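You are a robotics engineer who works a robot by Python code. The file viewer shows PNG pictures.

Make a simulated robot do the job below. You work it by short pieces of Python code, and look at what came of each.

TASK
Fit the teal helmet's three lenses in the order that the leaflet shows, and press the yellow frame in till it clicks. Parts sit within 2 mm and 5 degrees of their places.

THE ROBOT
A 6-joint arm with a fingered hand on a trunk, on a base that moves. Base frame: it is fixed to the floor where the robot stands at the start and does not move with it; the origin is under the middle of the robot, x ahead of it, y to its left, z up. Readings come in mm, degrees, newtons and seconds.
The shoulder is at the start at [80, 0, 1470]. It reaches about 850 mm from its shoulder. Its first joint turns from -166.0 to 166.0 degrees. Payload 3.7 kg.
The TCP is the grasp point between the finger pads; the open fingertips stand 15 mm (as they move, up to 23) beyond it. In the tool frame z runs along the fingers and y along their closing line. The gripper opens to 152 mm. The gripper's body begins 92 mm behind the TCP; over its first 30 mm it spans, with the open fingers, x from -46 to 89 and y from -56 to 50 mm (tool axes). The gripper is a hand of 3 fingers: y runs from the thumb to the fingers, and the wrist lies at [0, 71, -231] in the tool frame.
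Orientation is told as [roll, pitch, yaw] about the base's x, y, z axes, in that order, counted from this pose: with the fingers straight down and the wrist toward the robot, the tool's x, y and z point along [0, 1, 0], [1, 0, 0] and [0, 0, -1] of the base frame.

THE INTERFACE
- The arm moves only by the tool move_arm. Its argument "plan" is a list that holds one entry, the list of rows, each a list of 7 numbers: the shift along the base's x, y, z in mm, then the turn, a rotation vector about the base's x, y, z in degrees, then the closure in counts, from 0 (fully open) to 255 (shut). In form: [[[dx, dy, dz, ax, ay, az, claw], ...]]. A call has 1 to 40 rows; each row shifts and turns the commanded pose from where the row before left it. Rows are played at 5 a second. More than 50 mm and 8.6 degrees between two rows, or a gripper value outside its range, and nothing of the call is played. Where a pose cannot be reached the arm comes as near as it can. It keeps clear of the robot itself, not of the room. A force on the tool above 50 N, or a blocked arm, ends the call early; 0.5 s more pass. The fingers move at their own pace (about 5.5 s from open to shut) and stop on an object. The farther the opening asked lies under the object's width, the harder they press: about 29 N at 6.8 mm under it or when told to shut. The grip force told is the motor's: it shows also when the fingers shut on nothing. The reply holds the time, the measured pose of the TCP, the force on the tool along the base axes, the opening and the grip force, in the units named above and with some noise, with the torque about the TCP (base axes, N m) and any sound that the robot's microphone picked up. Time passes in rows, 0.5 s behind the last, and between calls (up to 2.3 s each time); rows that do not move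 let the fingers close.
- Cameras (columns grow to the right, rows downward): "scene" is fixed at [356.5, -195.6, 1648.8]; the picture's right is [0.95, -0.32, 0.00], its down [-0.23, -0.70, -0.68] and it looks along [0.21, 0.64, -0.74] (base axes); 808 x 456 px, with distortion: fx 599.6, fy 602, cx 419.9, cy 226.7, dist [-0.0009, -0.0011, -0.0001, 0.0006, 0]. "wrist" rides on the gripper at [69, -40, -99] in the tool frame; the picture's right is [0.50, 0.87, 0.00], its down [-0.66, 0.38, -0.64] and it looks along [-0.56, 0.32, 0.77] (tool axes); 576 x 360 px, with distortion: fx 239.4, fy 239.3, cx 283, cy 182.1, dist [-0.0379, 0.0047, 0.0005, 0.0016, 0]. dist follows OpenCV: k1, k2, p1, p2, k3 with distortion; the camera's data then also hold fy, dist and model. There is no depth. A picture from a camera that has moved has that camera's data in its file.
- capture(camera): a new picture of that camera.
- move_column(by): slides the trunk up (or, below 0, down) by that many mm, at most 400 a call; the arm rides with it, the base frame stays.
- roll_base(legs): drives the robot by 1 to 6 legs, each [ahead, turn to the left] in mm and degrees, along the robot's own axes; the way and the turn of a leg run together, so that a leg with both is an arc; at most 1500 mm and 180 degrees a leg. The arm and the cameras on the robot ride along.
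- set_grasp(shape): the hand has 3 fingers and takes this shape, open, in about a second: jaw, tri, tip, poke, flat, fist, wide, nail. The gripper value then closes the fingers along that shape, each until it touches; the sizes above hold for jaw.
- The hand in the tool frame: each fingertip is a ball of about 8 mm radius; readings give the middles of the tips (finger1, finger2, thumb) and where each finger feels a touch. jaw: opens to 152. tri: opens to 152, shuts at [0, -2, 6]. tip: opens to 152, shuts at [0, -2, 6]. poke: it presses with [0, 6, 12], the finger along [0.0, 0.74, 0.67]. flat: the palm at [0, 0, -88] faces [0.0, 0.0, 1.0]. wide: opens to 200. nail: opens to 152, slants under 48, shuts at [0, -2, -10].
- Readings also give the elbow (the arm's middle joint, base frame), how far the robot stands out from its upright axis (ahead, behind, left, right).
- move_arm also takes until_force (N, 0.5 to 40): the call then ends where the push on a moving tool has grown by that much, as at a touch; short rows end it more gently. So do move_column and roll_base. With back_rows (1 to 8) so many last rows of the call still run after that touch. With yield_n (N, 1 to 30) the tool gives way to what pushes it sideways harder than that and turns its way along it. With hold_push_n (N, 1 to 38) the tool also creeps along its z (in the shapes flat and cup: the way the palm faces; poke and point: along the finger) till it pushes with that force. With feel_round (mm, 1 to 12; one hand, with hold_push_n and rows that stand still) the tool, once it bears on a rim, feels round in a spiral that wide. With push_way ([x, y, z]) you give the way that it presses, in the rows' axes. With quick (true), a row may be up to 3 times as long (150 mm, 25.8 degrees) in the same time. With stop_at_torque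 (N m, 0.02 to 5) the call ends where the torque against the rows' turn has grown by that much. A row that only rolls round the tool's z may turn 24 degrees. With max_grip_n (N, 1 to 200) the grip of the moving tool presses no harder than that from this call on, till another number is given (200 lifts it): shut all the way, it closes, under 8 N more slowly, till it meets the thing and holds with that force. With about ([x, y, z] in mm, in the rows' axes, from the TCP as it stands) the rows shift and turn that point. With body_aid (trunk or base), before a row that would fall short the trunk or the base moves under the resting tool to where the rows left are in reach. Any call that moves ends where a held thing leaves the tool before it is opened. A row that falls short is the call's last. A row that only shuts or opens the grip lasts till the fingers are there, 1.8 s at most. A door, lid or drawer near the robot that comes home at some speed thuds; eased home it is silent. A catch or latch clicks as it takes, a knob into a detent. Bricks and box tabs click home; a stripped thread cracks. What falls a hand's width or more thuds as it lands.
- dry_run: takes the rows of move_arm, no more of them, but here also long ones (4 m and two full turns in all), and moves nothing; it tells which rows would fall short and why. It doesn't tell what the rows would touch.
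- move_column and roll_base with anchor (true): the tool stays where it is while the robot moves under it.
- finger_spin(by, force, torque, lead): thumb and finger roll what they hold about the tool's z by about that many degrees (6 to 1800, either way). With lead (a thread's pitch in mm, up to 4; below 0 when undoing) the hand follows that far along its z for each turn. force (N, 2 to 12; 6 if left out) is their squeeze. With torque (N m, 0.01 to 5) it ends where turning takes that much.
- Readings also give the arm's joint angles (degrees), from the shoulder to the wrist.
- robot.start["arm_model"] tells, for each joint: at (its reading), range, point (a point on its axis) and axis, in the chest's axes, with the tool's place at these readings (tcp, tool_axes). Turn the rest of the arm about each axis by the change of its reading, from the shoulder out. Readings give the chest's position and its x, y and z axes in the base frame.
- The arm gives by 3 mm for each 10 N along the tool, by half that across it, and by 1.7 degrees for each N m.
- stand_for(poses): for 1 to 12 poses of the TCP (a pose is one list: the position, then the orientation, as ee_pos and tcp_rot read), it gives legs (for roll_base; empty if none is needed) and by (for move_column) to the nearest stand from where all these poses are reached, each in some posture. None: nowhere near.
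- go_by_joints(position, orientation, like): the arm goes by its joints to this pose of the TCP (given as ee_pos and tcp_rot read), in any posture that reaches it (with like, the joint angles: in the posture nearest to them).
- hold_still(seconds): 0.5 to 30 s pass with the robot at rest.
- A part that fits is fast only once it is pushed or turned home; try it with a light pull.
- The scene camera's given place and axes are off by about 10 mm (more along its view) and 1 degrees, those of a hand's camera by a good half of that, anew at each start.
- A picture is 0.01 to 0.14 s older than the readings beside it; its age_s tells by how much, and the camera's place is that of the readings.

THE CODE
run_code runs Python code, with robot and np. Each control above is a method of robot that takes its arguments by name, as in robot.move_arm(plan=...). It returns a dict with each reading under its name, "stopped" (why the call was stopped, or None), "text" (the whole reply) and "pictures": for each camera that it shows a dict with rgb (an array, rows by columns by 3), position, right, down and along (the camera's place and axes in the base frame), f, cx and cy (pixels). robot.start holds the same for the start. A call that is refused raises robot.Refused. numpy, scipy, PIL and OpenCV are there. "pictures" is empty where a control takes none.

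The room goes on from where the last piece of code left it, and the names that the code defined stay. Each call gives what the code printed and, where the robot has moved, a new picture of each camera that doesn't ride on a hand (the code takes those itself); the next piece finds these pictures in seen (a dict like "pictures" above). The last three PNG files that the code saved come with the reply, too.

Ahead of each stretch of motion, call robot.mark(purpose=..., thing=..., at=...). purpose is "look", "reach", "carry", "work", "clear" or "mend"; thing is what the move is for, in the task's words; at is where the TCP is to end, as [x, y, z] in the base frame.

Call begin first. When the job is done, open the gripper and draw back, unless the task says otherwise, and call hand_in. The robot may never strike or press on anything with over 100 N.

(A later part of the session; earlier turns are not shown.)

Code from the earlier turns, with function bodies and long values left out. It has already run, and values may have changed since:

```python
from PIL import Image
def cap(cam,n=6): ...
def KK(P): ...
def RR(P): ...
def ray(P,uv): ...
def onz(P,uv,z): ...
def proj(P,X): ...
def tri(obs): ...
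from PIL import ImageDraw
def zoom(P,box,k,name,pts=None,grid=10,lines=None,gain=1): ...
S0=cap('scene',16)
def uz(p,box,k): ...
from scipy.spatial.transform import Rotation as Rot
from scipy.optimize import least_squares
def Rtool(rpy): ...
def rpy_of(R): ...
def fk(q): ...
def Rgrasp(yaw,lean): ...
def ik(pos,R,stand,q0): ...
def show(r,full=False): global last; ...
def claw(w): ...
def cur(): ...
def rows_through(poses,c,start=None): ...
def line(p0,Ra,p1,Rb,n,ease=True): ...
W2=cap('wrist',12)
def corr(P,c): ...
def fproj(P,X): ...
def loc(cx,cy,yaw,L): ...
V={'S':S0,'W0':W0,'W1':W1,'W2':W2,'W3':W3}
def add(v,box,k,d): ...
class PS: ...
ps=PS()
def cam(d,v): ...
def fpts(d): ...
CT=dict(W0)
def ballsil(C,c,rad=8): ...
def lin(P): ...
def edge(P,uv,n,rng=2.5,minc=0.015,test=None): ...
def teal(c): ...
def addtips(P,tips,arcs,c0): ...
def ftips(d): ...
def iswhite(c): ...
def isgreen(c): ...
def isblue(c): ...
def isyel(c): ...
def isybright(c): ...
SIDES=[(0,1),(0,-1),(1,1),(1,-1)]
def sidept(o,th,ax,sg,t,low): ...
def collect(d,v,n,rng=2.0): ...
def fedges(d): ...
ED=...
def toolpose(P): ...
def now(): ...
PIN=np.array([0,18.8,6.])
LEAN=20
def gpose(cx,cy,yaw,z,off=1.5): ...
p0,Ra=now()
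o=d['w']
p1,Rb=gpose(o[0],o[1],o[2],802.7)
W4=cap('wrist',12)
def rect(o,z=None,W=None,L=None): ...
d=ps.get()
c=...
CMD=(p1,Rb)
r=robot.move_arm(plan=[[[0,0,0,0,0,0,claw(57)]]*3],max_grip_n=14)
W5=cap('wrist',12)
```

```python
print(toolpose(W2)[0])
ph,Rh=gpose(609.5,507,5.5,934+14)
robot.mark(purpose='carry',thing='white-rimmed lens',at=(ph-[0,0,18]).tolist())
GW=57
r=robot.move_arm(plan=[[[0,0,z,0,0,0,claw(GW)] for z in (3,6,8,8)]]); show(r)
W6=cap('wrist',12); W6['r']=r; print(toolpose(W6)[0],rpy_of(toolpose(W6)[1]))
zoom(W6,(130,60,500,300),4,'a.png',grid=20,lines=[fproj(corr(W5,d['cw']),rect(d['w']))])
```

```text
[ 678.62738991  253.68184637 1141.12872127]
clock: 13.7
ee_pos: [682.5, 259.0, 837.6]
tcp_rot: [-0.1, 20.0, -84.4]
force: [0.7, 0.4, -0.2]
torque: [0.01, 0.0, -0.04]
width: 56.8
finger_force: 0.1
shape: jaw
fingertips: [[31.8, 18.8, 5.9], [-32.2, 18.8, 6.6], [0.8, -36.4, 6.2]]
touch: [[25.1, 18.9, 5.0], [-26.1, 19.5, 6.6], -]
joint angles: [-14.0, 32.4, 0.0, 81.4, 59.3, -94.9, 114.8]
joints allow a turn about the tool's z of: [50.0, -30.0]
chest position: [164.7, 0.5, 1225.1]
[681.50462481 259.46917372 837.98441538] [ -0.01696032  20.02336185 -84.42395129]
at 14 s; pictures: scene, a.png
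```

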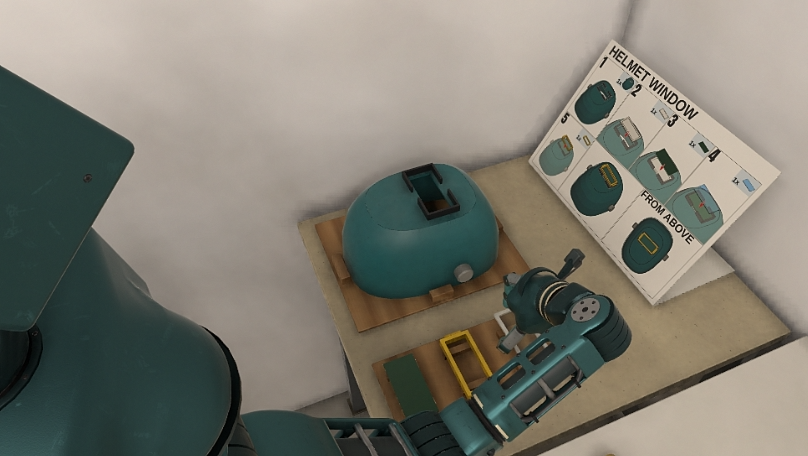

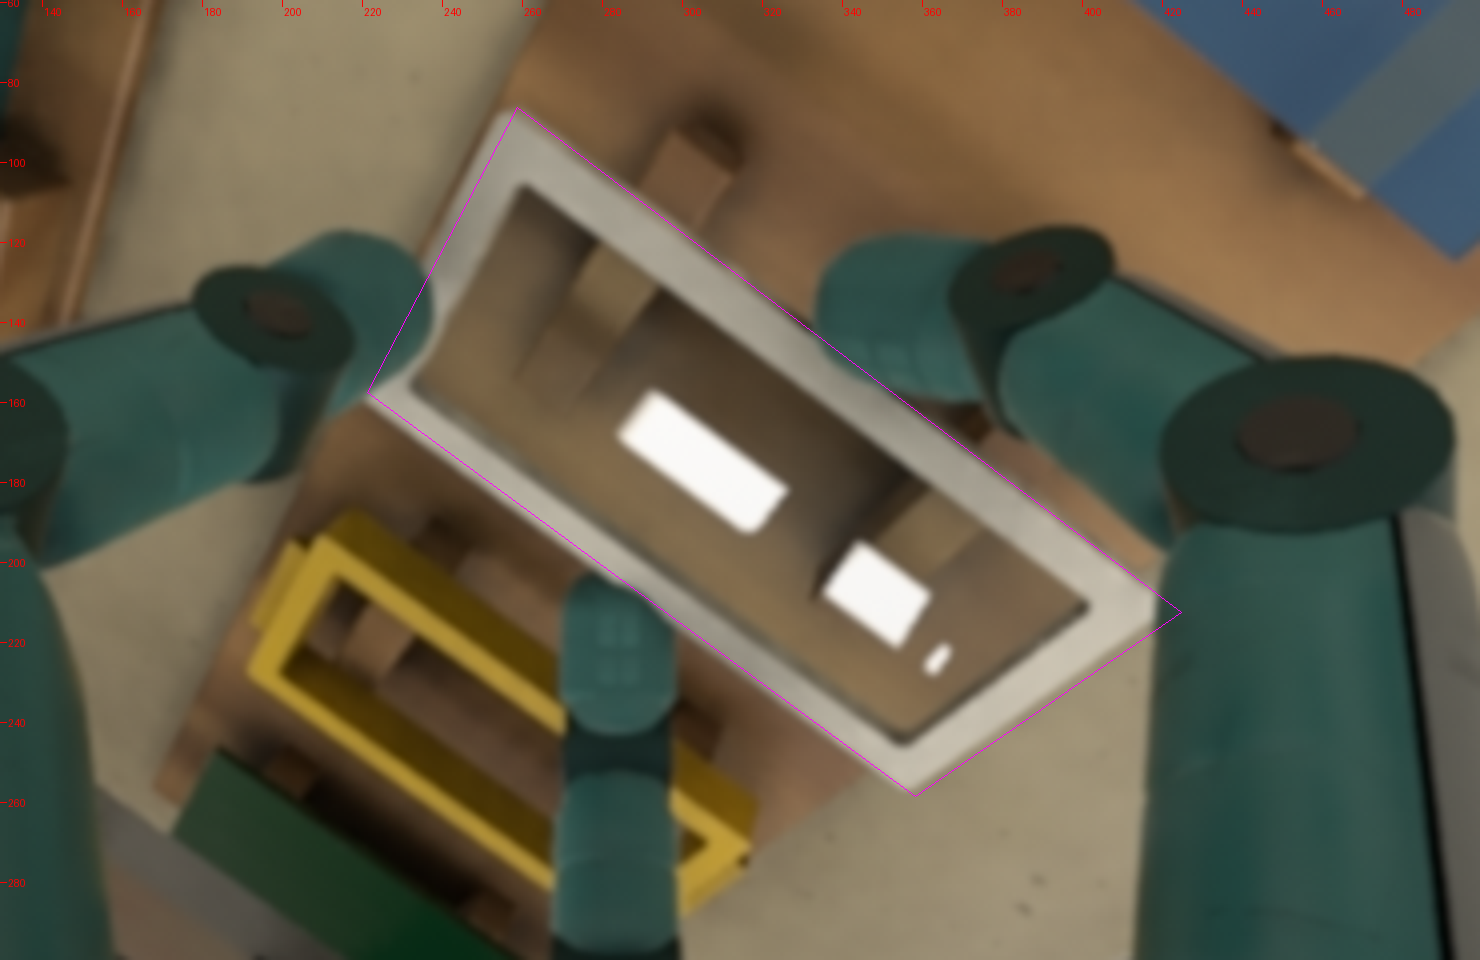

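```python
def bez(P,Ra,Rb,n):
    P=np.array(P,float); t=np.linspace(0,1,400)[:,None]
    B=(1-t)**3*P[0]+3*(1-t)**2*t*P[1]+3*(1-t)*t*t*P[2]+t**3*P[3]
    s_=np.r_[0,np.cumsum(np.linalg.norm(np.diff(B,axis=0),axis=1))]; s_/=s_[-1]
    u=np.arange(1,n+1)/n; u=.2*u+.8*(1-np.cos(np.pi*u))/2; rv=Rot.from_matrix(Rb@Ra.T).as_rotvec()
    return [(np.array([np.interp(x,s_,B[:,k]) for k in range(3)]),Rot.from_rotvec(rv*x).as_matrix()@Ra) for x in u]
def go(poses,c,**kw):
    global CMD
    r=robot.move_arm(plan=[rows_through(poses,c,CMD)],**kw); show(r)
    if r['stopped']: print('STOPPED',r['stopped']); CMD=now()
    else: CMD=poses[-1]
    return r
def look(name,r):
    P=cap('wrist',12); P['r']=r; P['cmd']=CMD; VV[name]=P; p,R=toolpose(P); print(name,'cam tcp',p.round(1),rpy_of(R).round(2),'cmd',CMD[0].round(1)); return P
VV={}
CMD=(np.array([682,259.3,838.2]),Rgrasp(-84.4,20))
ph,Rh=gpose(609.5,507,5.6,953,off=0.5)
r=go(bez([CMD[0],CMD[0]+[0,0,150],[625,400,1010],ph],CMD[1],Rh,15),claw(GW))
W7=look('W7',r); S7=cap('scene',8)
zoom(W7,(130,40,500,300),4,'a.png',grid=20,gain=1.4)
```

```text
clock: 17.1
ee_pos: [608.4, 523.5, 963.6]
tcp_rot: [0.0, 20.2, -84.3]
force: [-0.3, 0.3, -0.7]
torque: [-0.02, -0.01, -0.02]
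width: 57.4
finger_force: 0.1
shape: jaw
fingertips: [[31.8, 18.8, 5.9], [-32.1, 18.3, 5.7], [0.8, -36.4, 6.2]]
touch: [[26.1, 17.8, 6.2], [-25.7, 17.4, 5.7], -]
joint angles: [-44.7, 52.9, 0.0, 68.8, 43.4, -78.2, 137.7]
joints allow a turn about the tool's z of: [30.0, -60.0]
chest position: [164.6, 0.7, 1225.1]
W7 cam tcp [608.2 522.8 964.6] [ -0.12  20.17 -84.31] cmd [607.9 523.  965.1]
at 17 s; pictures: scene, a.png
```

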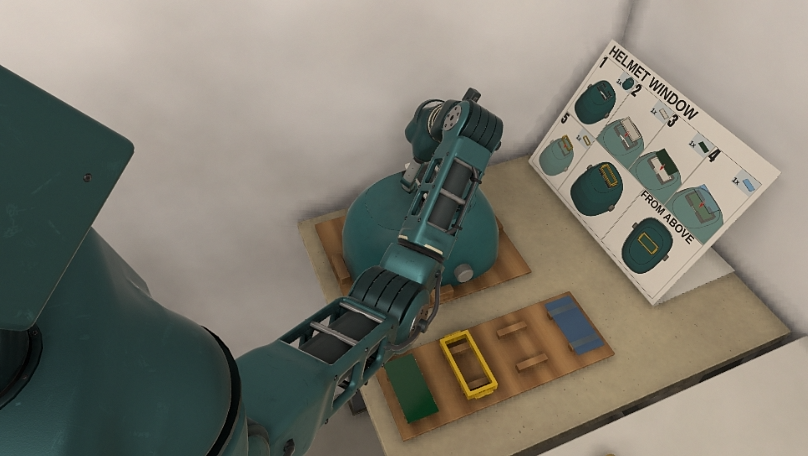

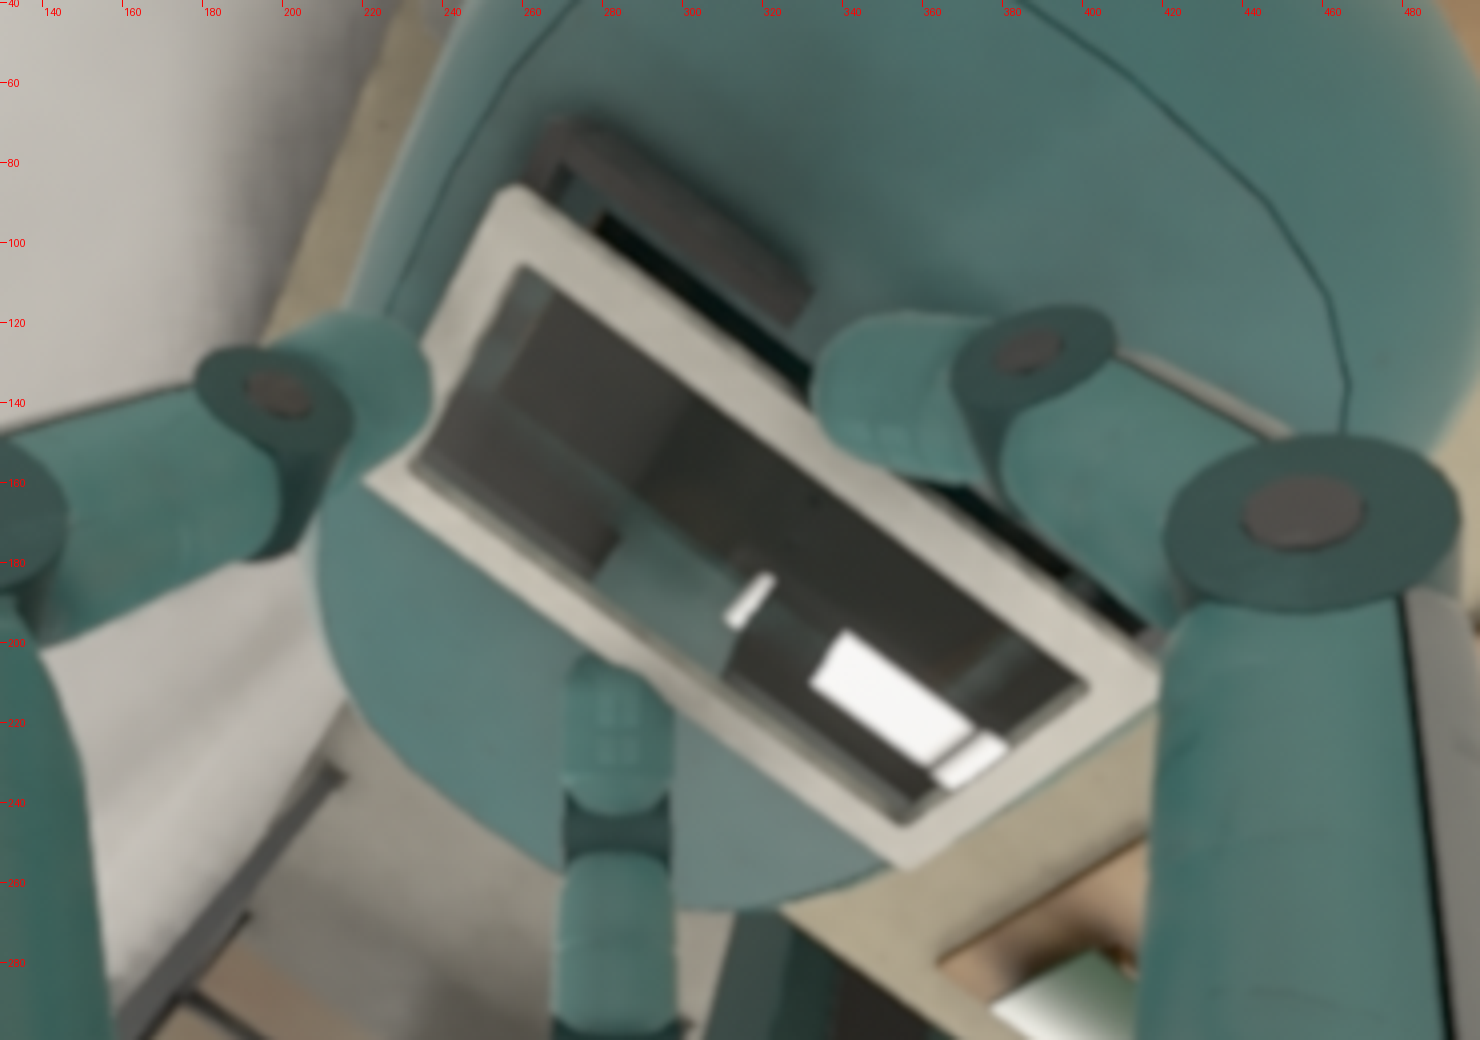

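```python
V['W7']=W7; ps.add('W7',np.zeros(6),[.8,.8,.8,.1,.1,.1])
ps.add('H',[609.5,507,5.6,921],[10,10,3,10]); ps.add('HG',[13,30,58.2,26.5,55,13.5,20.5,49,3],[1.5,1,1,1,1,1.5,2,2,1.5])
def hl(d,L): 
    o=d['H']; return loc(o[0],o[1],o[2],np.array(L,float).reshape(-1,3)+[0,0,o[3]])
def rimlines(d):
    h,xo,yo,xi,yi,n,xh,yh,ts=d['HG']; out=[]
    for s_ in(1,-1):
        U=[(xo,n),(xo,yo),(-xo,yo),(-xo,n),(-xi,n),(-xi,yi),(xi,yi),(xi,n),(xo,n)]
        for z in(0,h): out.append(hl(d,[(x,s_*y,z) for x,y in U]))
        for x,y in U[:-1]: out.append(hl(d,[(x,s_*y,0),(x,s_*y,h)]))
    out.append(hl(d,[(xh,yh,0),(-xh,yh,0),(-xh,-yh,0),(xh,-yh,0),(xh,yh,0)]))
    return out
d=ps.get()
def boost(P,lo,hi):
    Q=dict(P); Q['f32']=np.clip((P['f32']-lo)/(hi-lo),0,1)*255; Q['rgb']=Q['f32'].astype(np.uint8); return Q
zoom(boost(W7,0,110),(210,55,430,265),7,'a.png',gain=1.2)
zoom(boost(W7,0,110),(210,55,430,265),7,'b.png',gain=1.2,lines=[fproj(cam(d,'W7'),L) for L in rimlines(d)])
zoom(boost(W2,0,130),(110,0,220,75),12,'c.png',gain=1.2,lines=[fproj(cam(d,'W2'),L) for L in rimlines(d)])
```

```text
at 17 s; pictures: a.png, b.png, c.png
```

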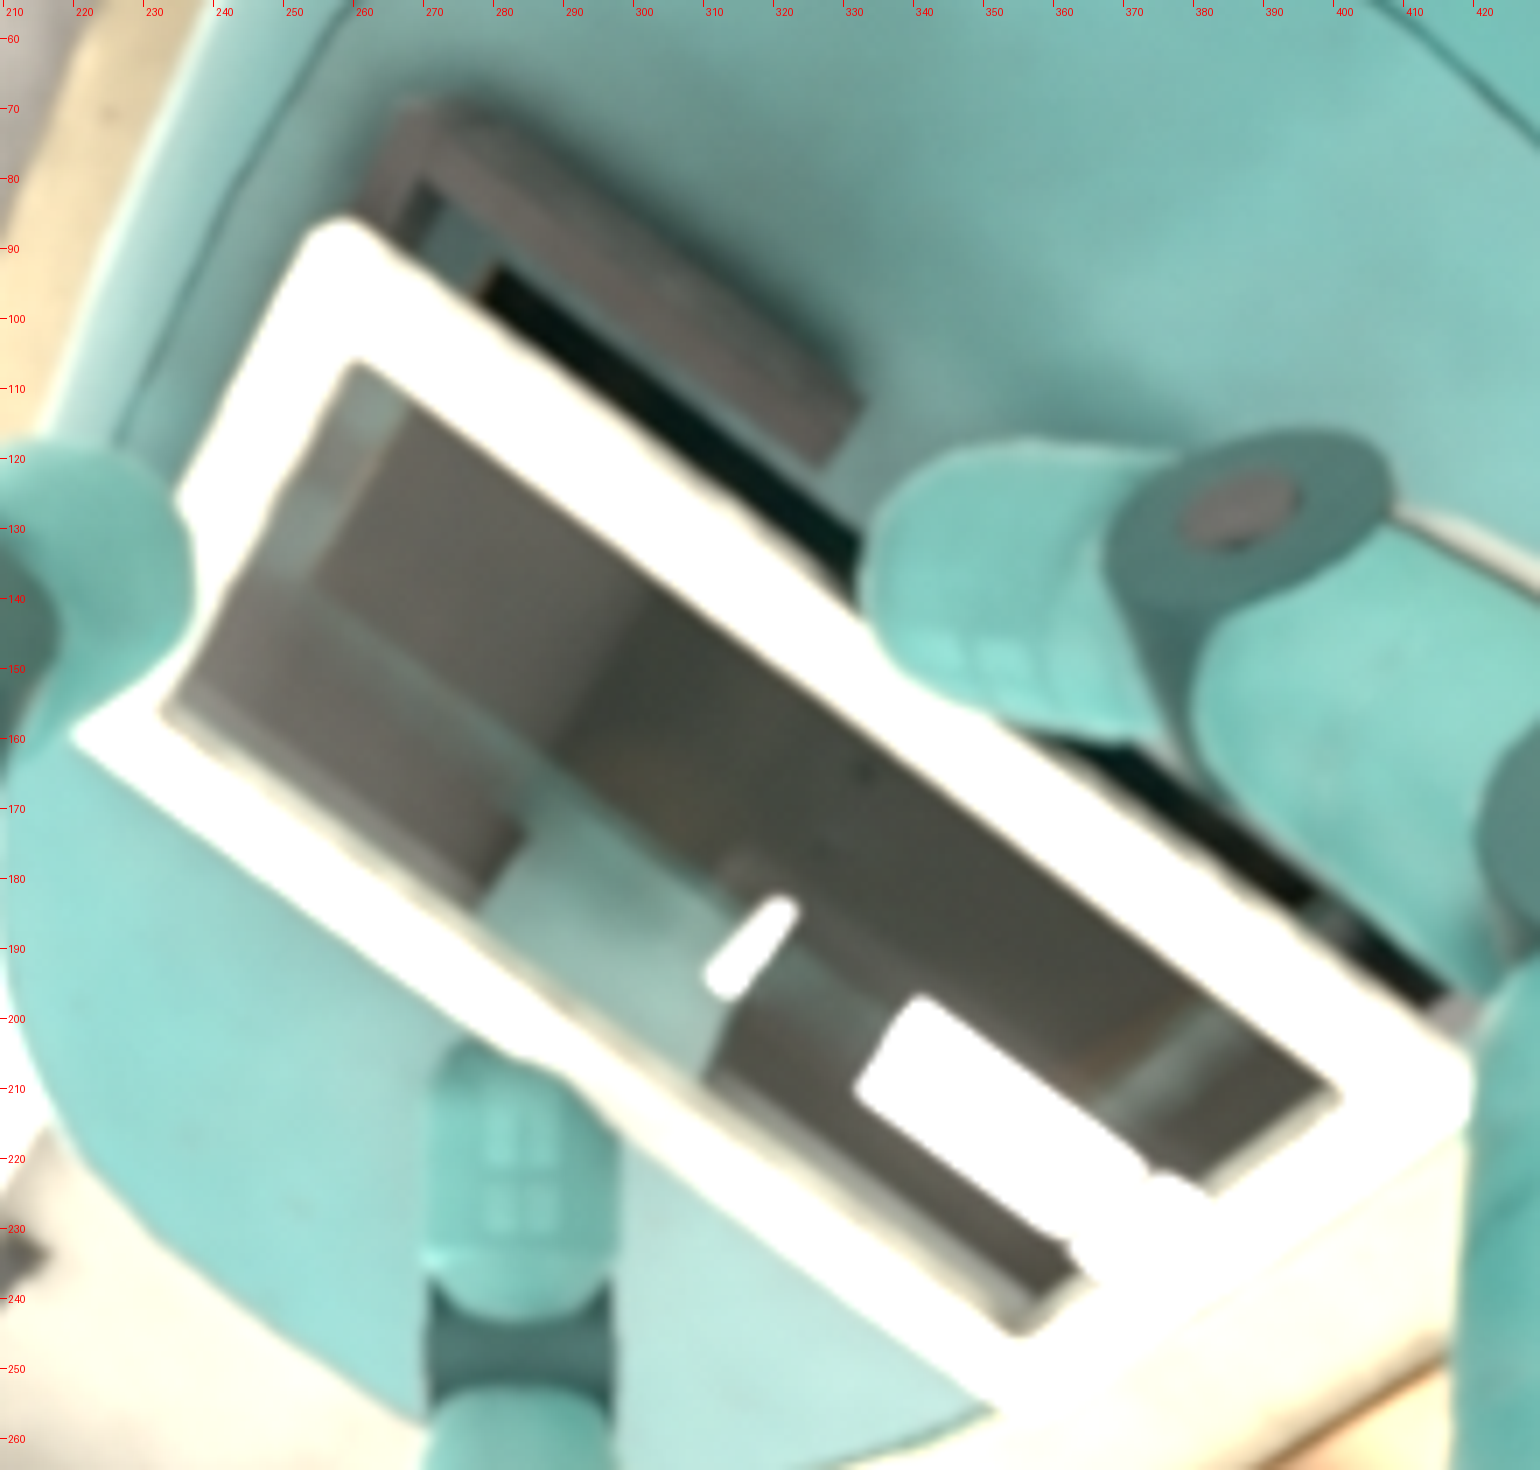

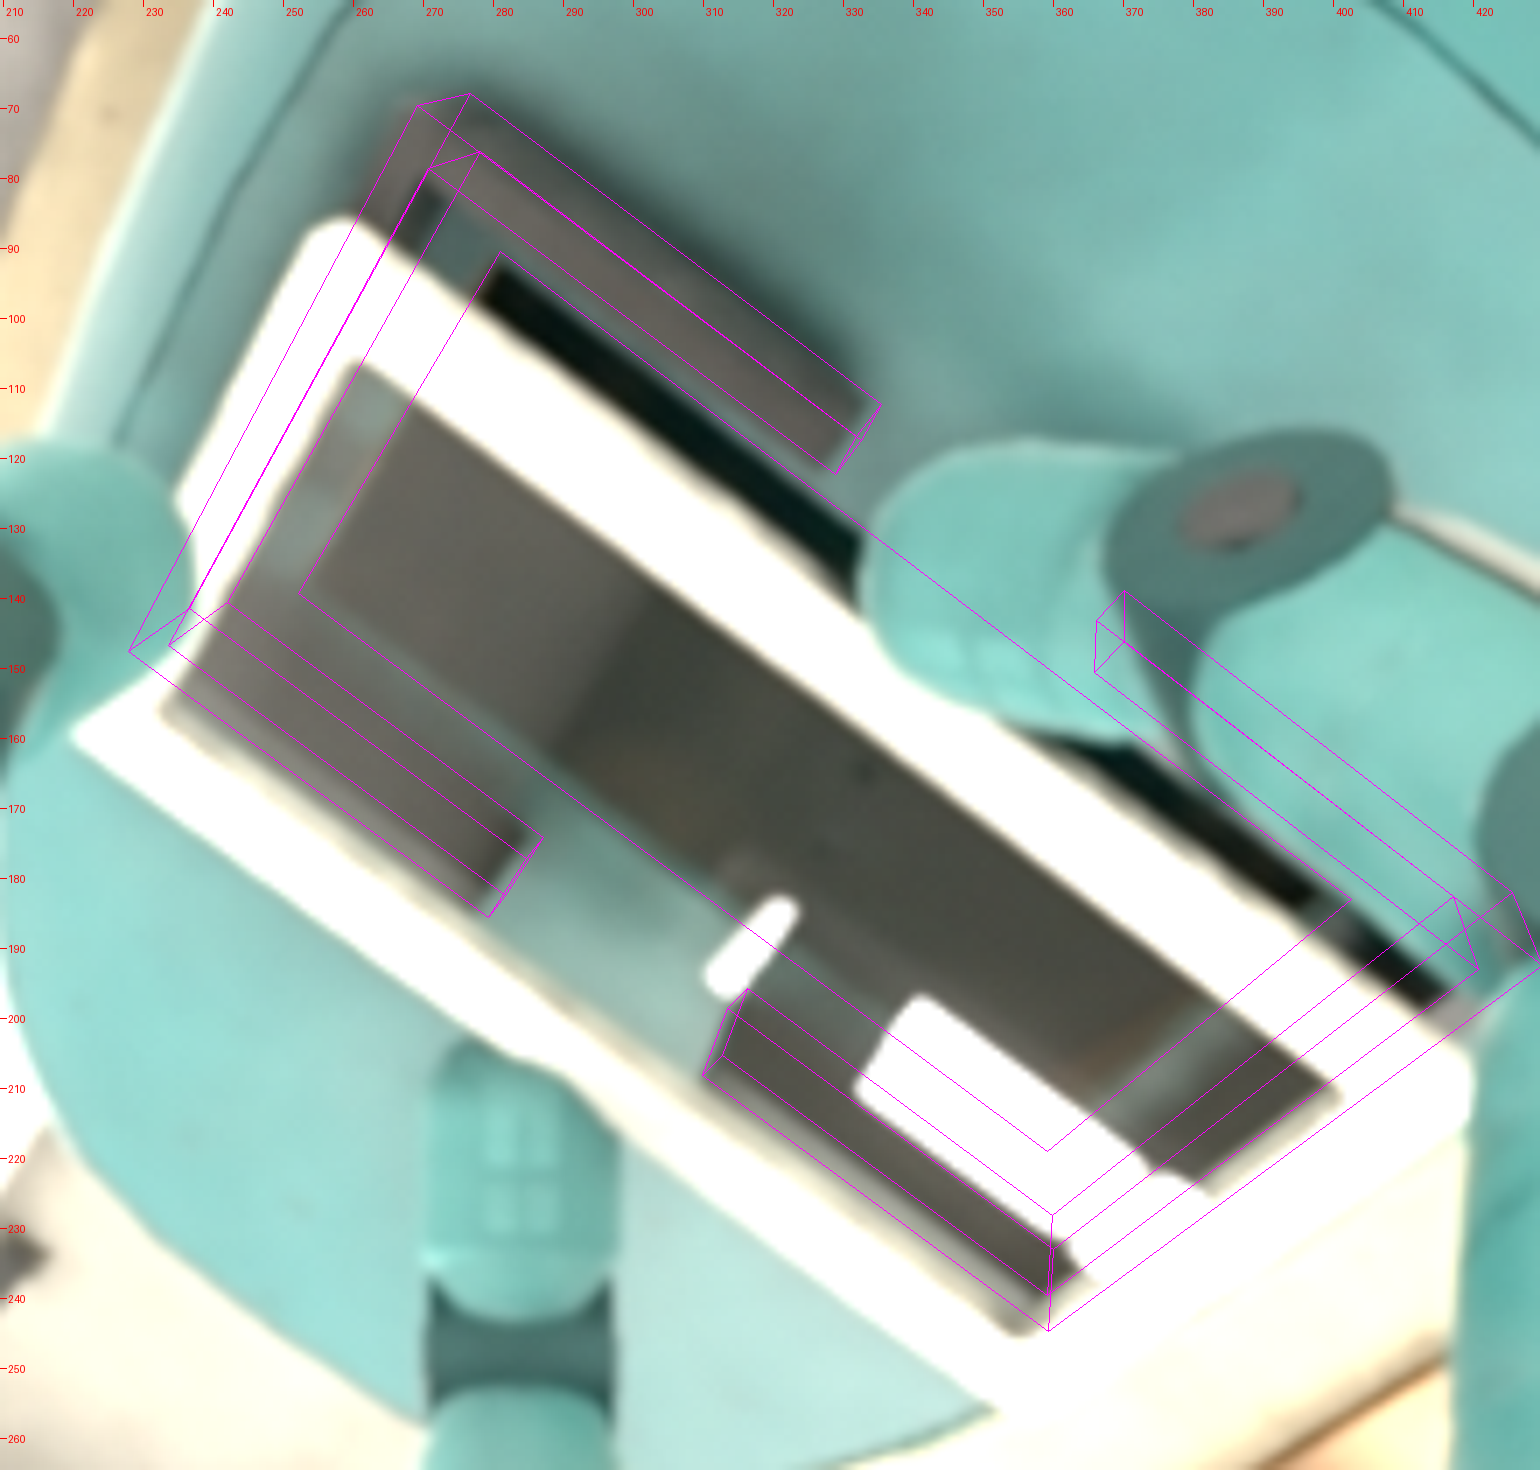

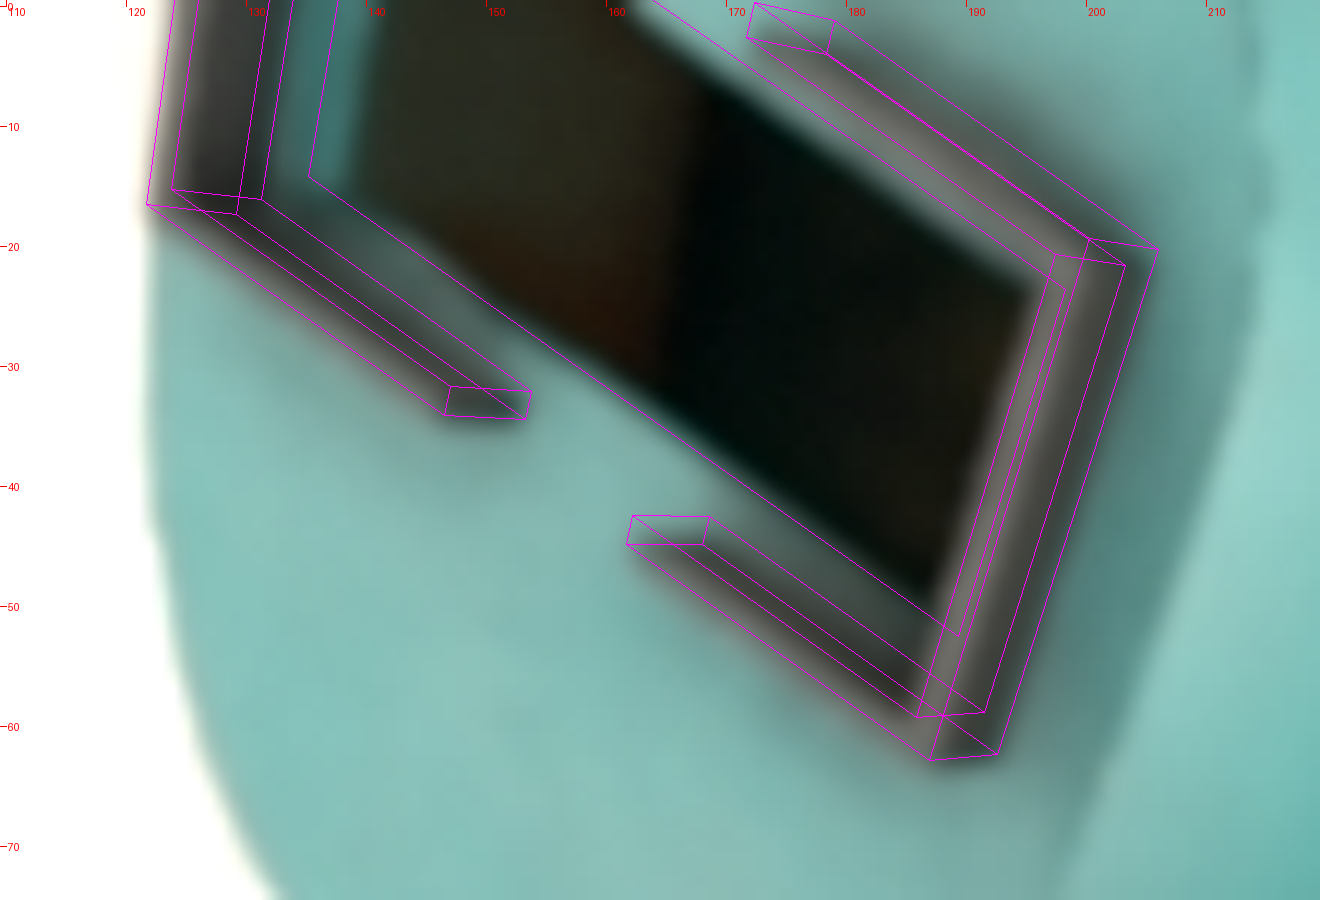

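```python
SY='h,xo,yo,xi,yi,n,xh,yh,ts'.split(',')
def symmat(expr):
    z=np.array(eval(expr,{k:0. for k in SY}),float)
    return np.c_[np.array([np.array(eval(expr,{k:float(k==s_) for k in SY}),float)-z for s_ in SY]).T,z]
RE={'W7':[('xh,45,0','xh,14,0',10),('-xh,38,-ts','-xh,2,-ts',8),('-16,yh,-ts','2,yh,-ts',6),('17.5,yh,-ts','19,yh,-ts',2),('-9,-yh,-ts','2,-yh,-ts',5),
 ('xi,17,h','xi,48,h',8),('22.5,yi,h','24.5,yi,h',2),('19.5,yi,0','21.5,yi,0',2),('-10,-yi,0','1,-yi,0',5),('19,-yi,h','20.5,-yi,h',2),
 ('xi+1,n,h','xo-1,n,h',2),('-xi,n,2','-xi,n,h-2',3),('-xi,-n,6','-xi,-n,h-1',3),('-xi,17,0','-xi,40,0',6),('-xi,-17,0','-xi,-25,0',3)],
'W2':[('xh,-5,0','xh,-40,0',8),('-15,yh,-ts','0,yh,-ts',5),('-xh,35,-ts','-xh,-40,-ts',10),('-20,yi,0','-3,yi,0',5),('-xo,20,h','-xo,50,h',5),('-xo,-20,h','-xo,-52,h',5),('-xi,18,0','-xi,45,0',5),('-xi,-18,0','-xi,-42,0',5),
 ('-15,-yi,h','20,-yi,h',7),('-25,-yo,0','25,-yo,0',7),('-25,-yo,h','25,-yo,h',7),('xi,-20,h','xi,-45,h',4)],
'S':[('-25,yo,h','25,yo,h',7),('-18,yi,0','22,yi,0',6),('-14,yh,-ts','17,yh,-ts',6),('xh,40,-ts','xh,-25,-ts',10),('xi,19,0','xi,48,0',5),('xi,-19,0','xi,-38,0',4),('xo,20,h','xo,50,h',5),('xo,-20,h','xo,-52,h',5),
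 ('-25,-yo,0','25,-yo,0',7),('-25,-yo,h','25,-yo,h',7),('-20,-yi,h','12,-yi,h',6),('-xo,20,0','-xo,52,0',5),('-xo,-20,0','-xo,-52,0',5),('-xi,-27,h','-xi,-48,h',4),('-xh,18,0','-xh,2,0',3)]}
RD={}
def rimcollect(d,v,rng=2.2):
    C=cam(d,v); g=np.r_[d['HG'],1]; Ms=[];Es=[];ids=[]
    for j,(a,b,n) in enumerate(RE[v]):
        A,B=symmat(a),symmat(b)
        for t in np.linspace(0,1,n):
            M=A+(B-A)*t; u,u2=fproj(C,hl(d,[M@g,(M+(B-A)*.02)@g])); tg=(u2-u)/np.linalg.norm(u2-u); nn=np.array([-tg[1],tg[0]])
            e=edge(V[v],u,nn,rng,minc=.0008)
            if e is not None: Ms.append(M);Es.append(np.r_[e,nn]);ids.append(j)
    return np.array(Ms),np.array(Es),np.array(ids)
def frim1(d,v):
    M,E,_=RD[v]; a=fproj(cam(d,v),hl(d,M@np.r_[d['HG'],1])); return ((a-E[:,:2])*E[:,2:]).sum(1)
def frim(d):
    r=np.concatenate([frim1(d,v) for v in RD])/.45; return r/(1+(r/2)**2)**.25
def fall(d): return np.r_[fedges(d),.2*fpts(d),.5*ftips(d),frim(d)]
for v in('W2','W3','W4'): ps.sd[ps.ix[v]]=[.8,.8,.8,.1,.1,.1]
for it in range(3):
    d=ps.get(); RD={v:rimcollect(d,v,(2.5 if v!='S' else 1.3) if it==0 else 1.3) for v in RE}; ps.solve(fall)
d=ps.get(); ps.pr()
for v in RD:
    r_=frim1(d,v); print(v,[(RE[v][j][0],(RD[v][2]==j).sum().item(),r_[RD[v][2]==j].mean().round(2).item()) for j in sorted(set(RD[v][2]))])
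zoom(boost(W7,0,110),(210,55,430,265),7,'b.png',gain=1.2,pts=RD['W7'][1][:,:2],lines=[fproj(cam(d,'W7'),L) for L in rimlines(d)])
zoom(S0,(385,150,480,235),14,'a.png',gain=1.6,pts=RD['S'][1][:,:2],lines=[fproj(cam(d,'S'),L) for L in rimlines(d)])
```

```text
cw [-1.63  0.71  0.06  0.11 -0.01  0.82] +- [0.29 0.36 0.8  0.08 0.1  0.11]
S [  4.31  -5.25 -14.89   0.25   0.19   0.73] +- [2.66 2.69 1.59 0.14 0.15 0.11]
W0 [ 0.53  0.34 -1.13  0.03  0.01  0.08] +- [1.18 1.06 1.47 0.11 0.11 0.11]
W1 [ 0.49  0.2  -1.26  0.04 -0.01  0.06] +- [0.74 0.71 0.75 0.08 0.08 0.07]
W2 [ 0.    0.58 -1.19 -0.13 -0.08 -0.06] +- [0.6  0.57 0.52 0.07 0.07 0.07]
W3 [ 0.09 -0.93  0.48  0.02  0.03 -0.04] +- [0.49 0.5  0.43 0.07 0.08 0.07]
w [684.   243.1    5.3  803.    50.63 107.71] +- [0.56 0.51 0.14 0.85 0.16 0.19]
g [484.63 224.46   5.49 802.02  51.09 107.97] +- [0.59 0.58 0.18 0.86 0.23 0.23]
b [783.6  252.2    5.43 799.83  50.89 108.09] +- [0.6  0.6  0.14 0.92 0.15 0.23]
y [584.46 233.9    5.39 810.84  49.83 106.89] +- [0.56 0.52 0.16 0.83 0.34 0.34]
rad [8.25] +- [0.23]
tw [1.95] +- [0.33]
tg [0.47] +- [0.37]
tb [0.44] +- [0.4]
ty [3.] +- [1.5]
bias [0.11 0.07 0.15 0.53 0.02 0.19 0.23 0.33] +- [0.07 0.08 0.08 0.09 0.07 0.1  0.09 0.11]
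W4 [-0.04 -0.47  0.72  0.06  0.02  0.03] +- [0.5  0.5  0.45 0.08 0.08 0.07]
W7 [ 0.6   0.82  0.92  0.03  0.03 -0.02] +- [0.54 0.59 0.6  0.1  0.09 0.09]
H [609.22 506.15   5.42 922.79] +- [0.61 0.57 0.16 0.96]
HG [13.43 29.91 58.53 26.15 54.45 14.33 20.36 49.01  3.54] +- [0.31 0.18 0.21 0.15 0.19 0.17 0.12 0.22 0.38]
W7 [('xh,45,0', 10, -0.14), ('-xh,38,-ts', 6, 0.22), ('-16,yh,-ts', 6, -0.11), ('17.5,yh,-ts', 2, 0.19), ('-9,-yh,-ts', 5, -0.26), ('xi,17,h', 8, -0.03), ('22.5,yi,h', 2, 0.17), ('19.5,yi,0', 2, 0.27), ('19,-yi,h', 1, 0.46), ('xi+1,n,h', 2, -0.12), ('-xi,n,2', 3, -0.12), ('-xi,17,0', 1, -0.29), ('-xi,-17,0', 2, 0.09)]
W2 [('xh,-5,0', 8, -0.01), ('-15,yh,-ts', 4, -0.4), ('-xh,35,-ts', 10, -0.43), ('-20,yi,0', 4, 0.16), ('-xo,20,h', 5, -0.18), ('-xo,-20,h', 5, 0.15), ('-xi,18,0', 5, -0.09), ('-xi,-18,0', 5, 0.06), ('-15,-yi,h', 7, 0.1), ('-25,-yo,0', 7, -0.03), ('-25,-yo,h', 7, -0.08), ('xi,-20,h', 1, 1.12)]
S [('-25,yo,h', 7, 0.05), ('-18,yi,0', 6, -0.15), ('-14,yh,-ts', 6, -0.33), ('xh,40,-ts', 10, 0.38), ('xi,19,0', 5, 0.06), ('xi,-19,0', 4, -0.17), ('xo,20,h', 4, -0.12), ('xo,-20,h', 5, -0.06), ('-25,-yo,0', 7, 0.08), ('-25,-yo,h', 7, 0.11), ('-20,-yi,h', 5, 0.22), ('-xo,20,0', 5, 0.11), ('-xo,-20,0', 5, -0.23), ('-xi,-27,h', 4, 0.01), ('-xh,18,0', 3, -0.15)]
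at 17 s; pictures: b.png, a.png
```

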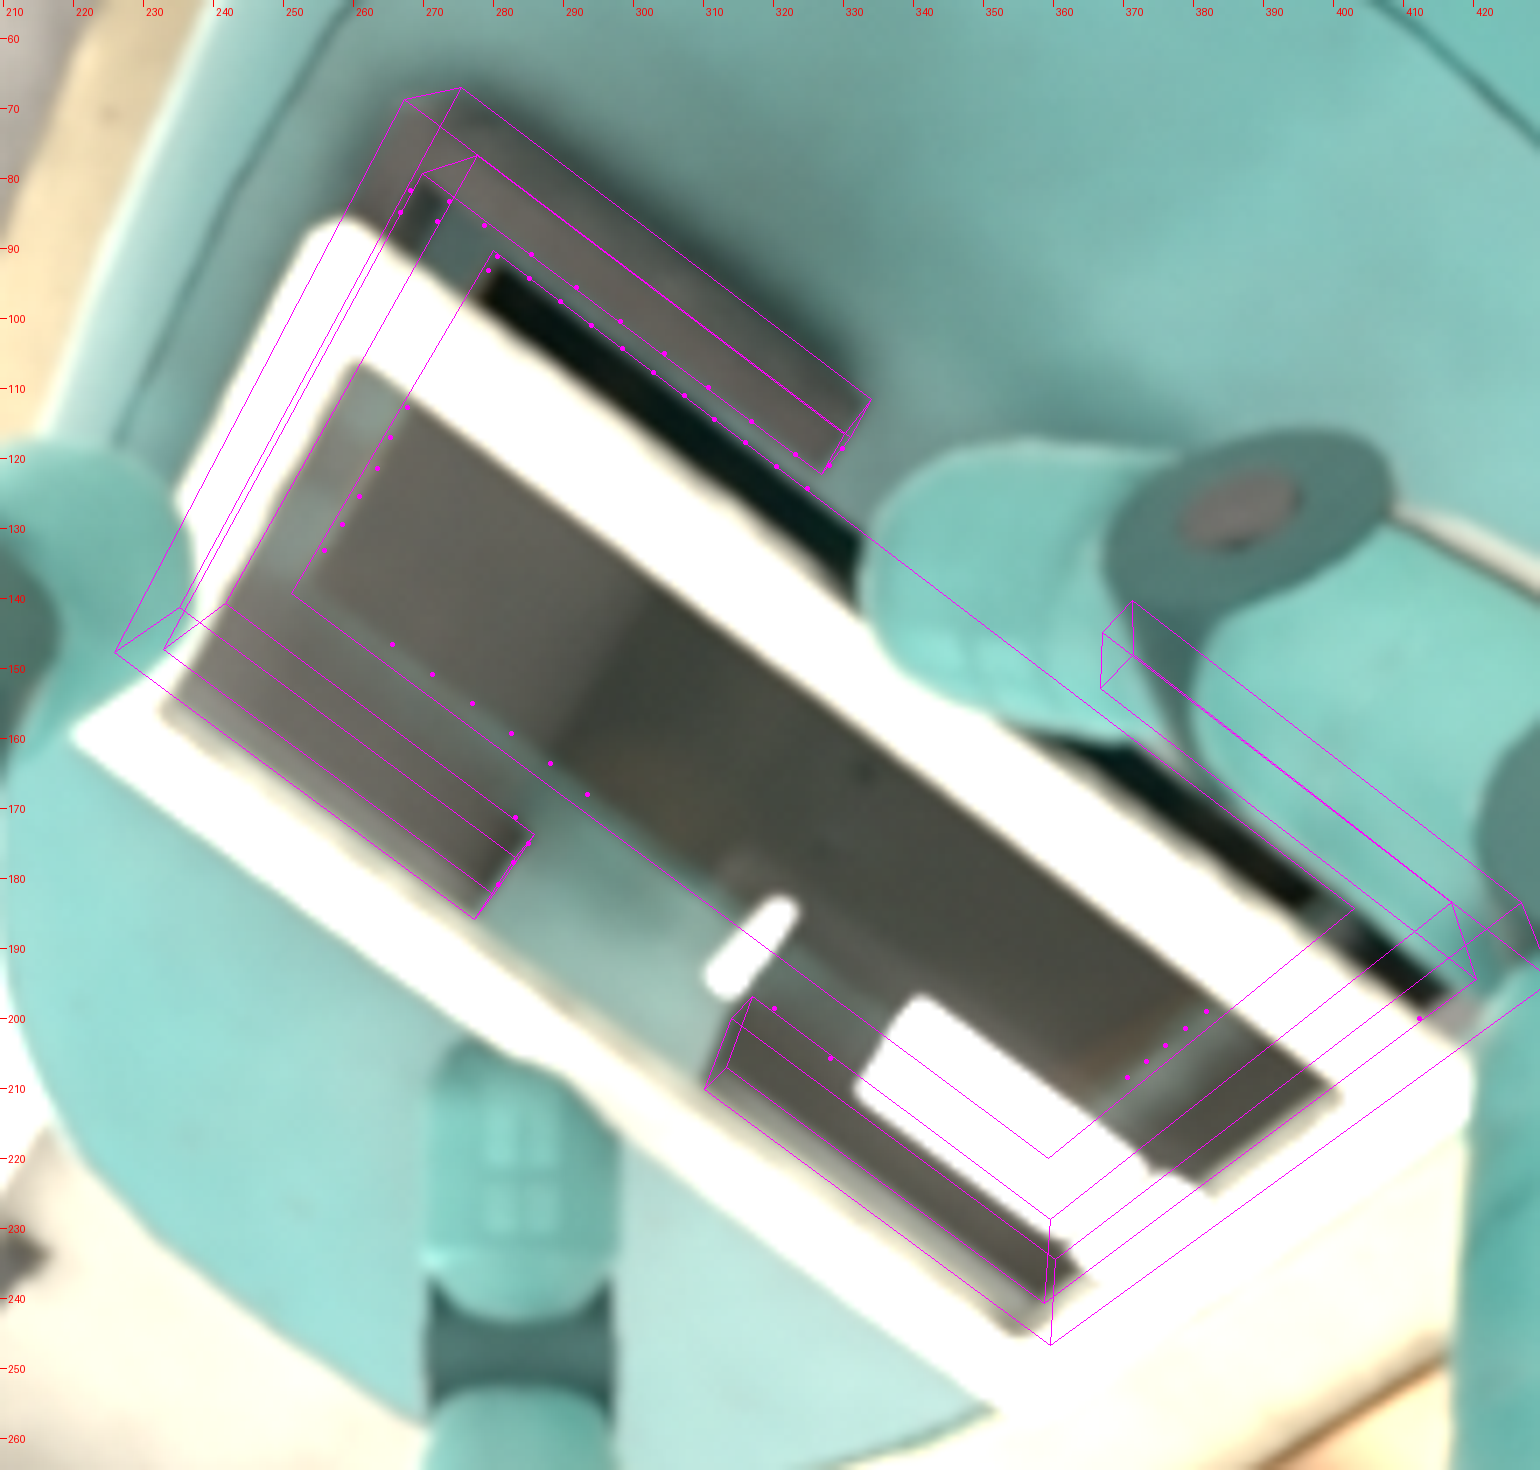

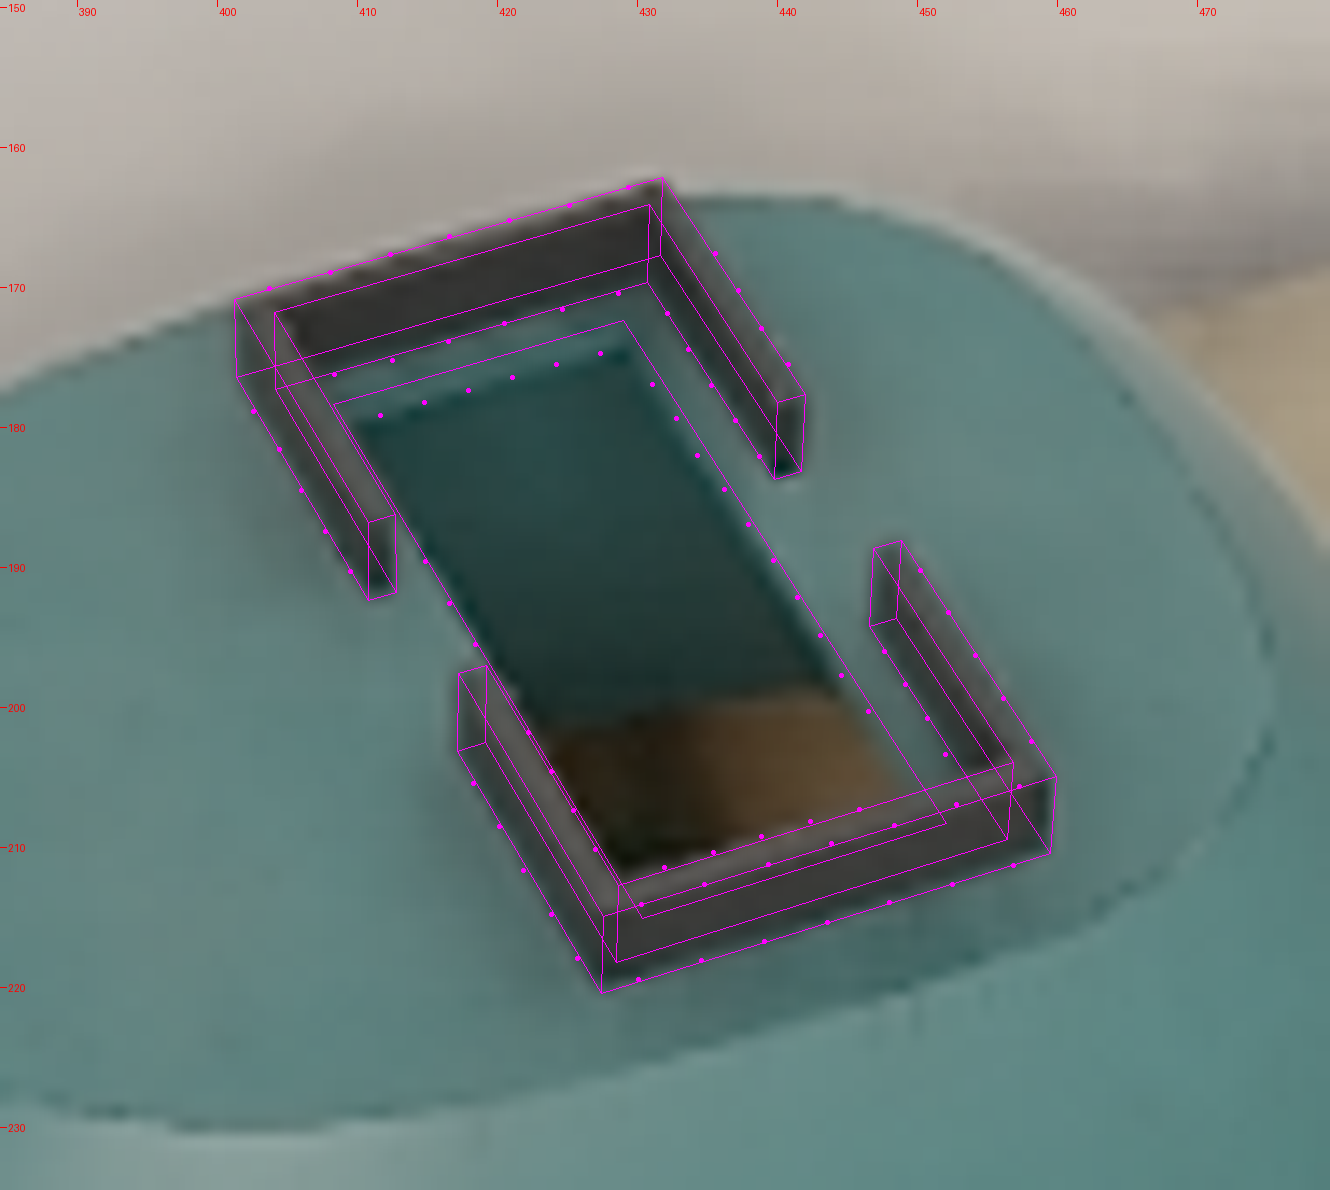

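```python
def heldfit(P,C,n,x0,sd=(5,5,2,1,.5,1),dims=None,rng=3,skip=None):
    # x: cx,cy,yaw,ztop,roll(about long axis),pitch(about short axis)
    o=d[n]; W_,L_=dims or (o[4],o[5]); th=d['t'+n][0]; bias=d['bias']['wgby'.index(n)]
    def pts(x,ax,sg,t,low):
        Lc=np.c_[np.where(ax==0,sg,t)*W_/2,np.where(ax==0,t,sg)*L_/2,-th*low*np.ones_like(t)]
        return Lc@Rot.from_euler('yxz',[x[4],x[5],x[2]],degrees=True).as_matrix().T+x[[0,1,3]]
    x=np.array(x0,float)
    for it in range(3):
        E=[]
        for ax,sg in SIDES:
            nr=loc(0,0,x[2],[sg*(ax==0),sg*(ax==1),0])[0]
            low=float((C['position']-pts(x,ax,sg,np.zeros(1),0)[0])@nr>0 and n!='y')
            for t in np.linspace(-.9,.9,30 if ax==0 else 16):
                if skip and skip(ax,sg,t): continue
                a,b=fproj(C,pts(x,ax,sg,np.array([t,t+.02]),low)); tg=(b-a)/np.linalg.norm(b-a); nn=np.array([-tg[1],tg[0]])
                if nn@(a-fproj(C,x[[0,1,3]])[0])<0: nn=-nn
                if MASK[int(round(np.clip(a[1],0,359))),int(round(np.clip(a[0],0,575)))]: continue
                e=edge(P,a,nn,rng if it==0 else 1.5,minc=.002,test=HT[n])
                if e is not None: E.append((ax,sg,t,low,*e,*nn))
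        E=np.array(E)
        res=lambda x:((fproj(C,pts(x,E[:,0],E[:,1],E[:,2],E[:,3]))-E[:,4:6])*E[:,6:8]).sum(1)+bias
        r=least_squares(lambda x:np.r_[res(x)/.3,(x-x0)/sd],x,loss='soft_l1',f_scale=1.5); x=r.x
    print('held',x.round(2),'+-',np.sqrt(np.diag(np.linalg.inv(r.jac.T@r.jac))).round(2),'rms',res(x).std().round(2),[int(((E[:,0]==a)&(E[:,1]==s_)).sum()) for a,s_ in SIDES])
    return x,E
HT={'w':lambda i,o:i.min()>110 and i.sum()>o.sum()+60,'g':lambda i,o:i[1]/i[2]>o[1]/o[2]*1.05 or i[1]/i[0]>o[1]/o[0]*1.1,'b':lambda i,o:i[2]/i[1]>o[2]/o[1]*1.05,'y':lambda i,o:isyel(i) and i[0]>o[0]+15}
mk=Image.new('L',(576,360),0); dr=ImageDraw.Draw(mk)
dr.ellipse([195,110,244,167],fill=1); dr.ellipse([326,110,385,168],fill=1); dr.rectangle([264,196,304,300],fill=1); dr.rectangle([412,150,576,360],fill=1); dr.polygon([(372,150),(420,150),(420,205),(378,172)],fill=1)
MASK=np.array(mk)>0
def offset(x):
    H_=d['H']; e=loc(0,0,-H_[2],[x[0]-H_[0],x[1]-H_[1],x[3]-H_[3]])[0]; print('in pocket frame: dx,dy,top over floor',e.round(2),'dyaw',round(x[2]-H_[2],2)); return e
x7,E=heldfit(W7,cam(d,'W7'),'w',[609,508,5.6,954,0,0]); offset(x7)
zoom(W7,(210,55,430,265),7,'b.png',gain=1.2,pts=E[:,4:6])
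def inhand(x,C):
    # part centre in the tool frame as seen by camera C
    Cc=corr(CT,d['cw']); return Cc['position']+RR(Cc).T@RR(C)@(x[[0,1,3]]-C['position'])
print(inhand(x7,cam(d,'W7')))
for P,z in((W5,803),(W6,827.5)):
    C=corr(P,d['cw']); x,_=heldfit(P,C,'w',[683,244,5.4,z,0,0]); print(inhand(x,C))
```

```text
held [608.45 506.41   4.75 954.34  -0.11   1.56] +- [0.11 0.09 0.17 0.16 0.18 0.26] rms 0.46 [21, 21, 7, 14]
in pocket frame: dx,dy,top over floor [-0.74  0.33 31.55] dyaw -0.67
[-0.517806   17.72964619  3.88469009]
held [682.46 243.69   5.75 803.35  -0.66  -0.11] +- [0.07 0.08 0.11 0.13 0.15 0.21] rms 0.09 [21, 21, 5, 14]
[-1.17891099 17.96943143  4.50977169]
held [681.65 244.42   5.8  827.26  -0.9   -0.1 ] +- [0.07 0.08 0.11 0.13 0.15 0.21] rms 0.1 [19, 21, 5, 14]
[-1.31295206 17.76179599  4.94302737]
at 17 s; pictures: b.png
```

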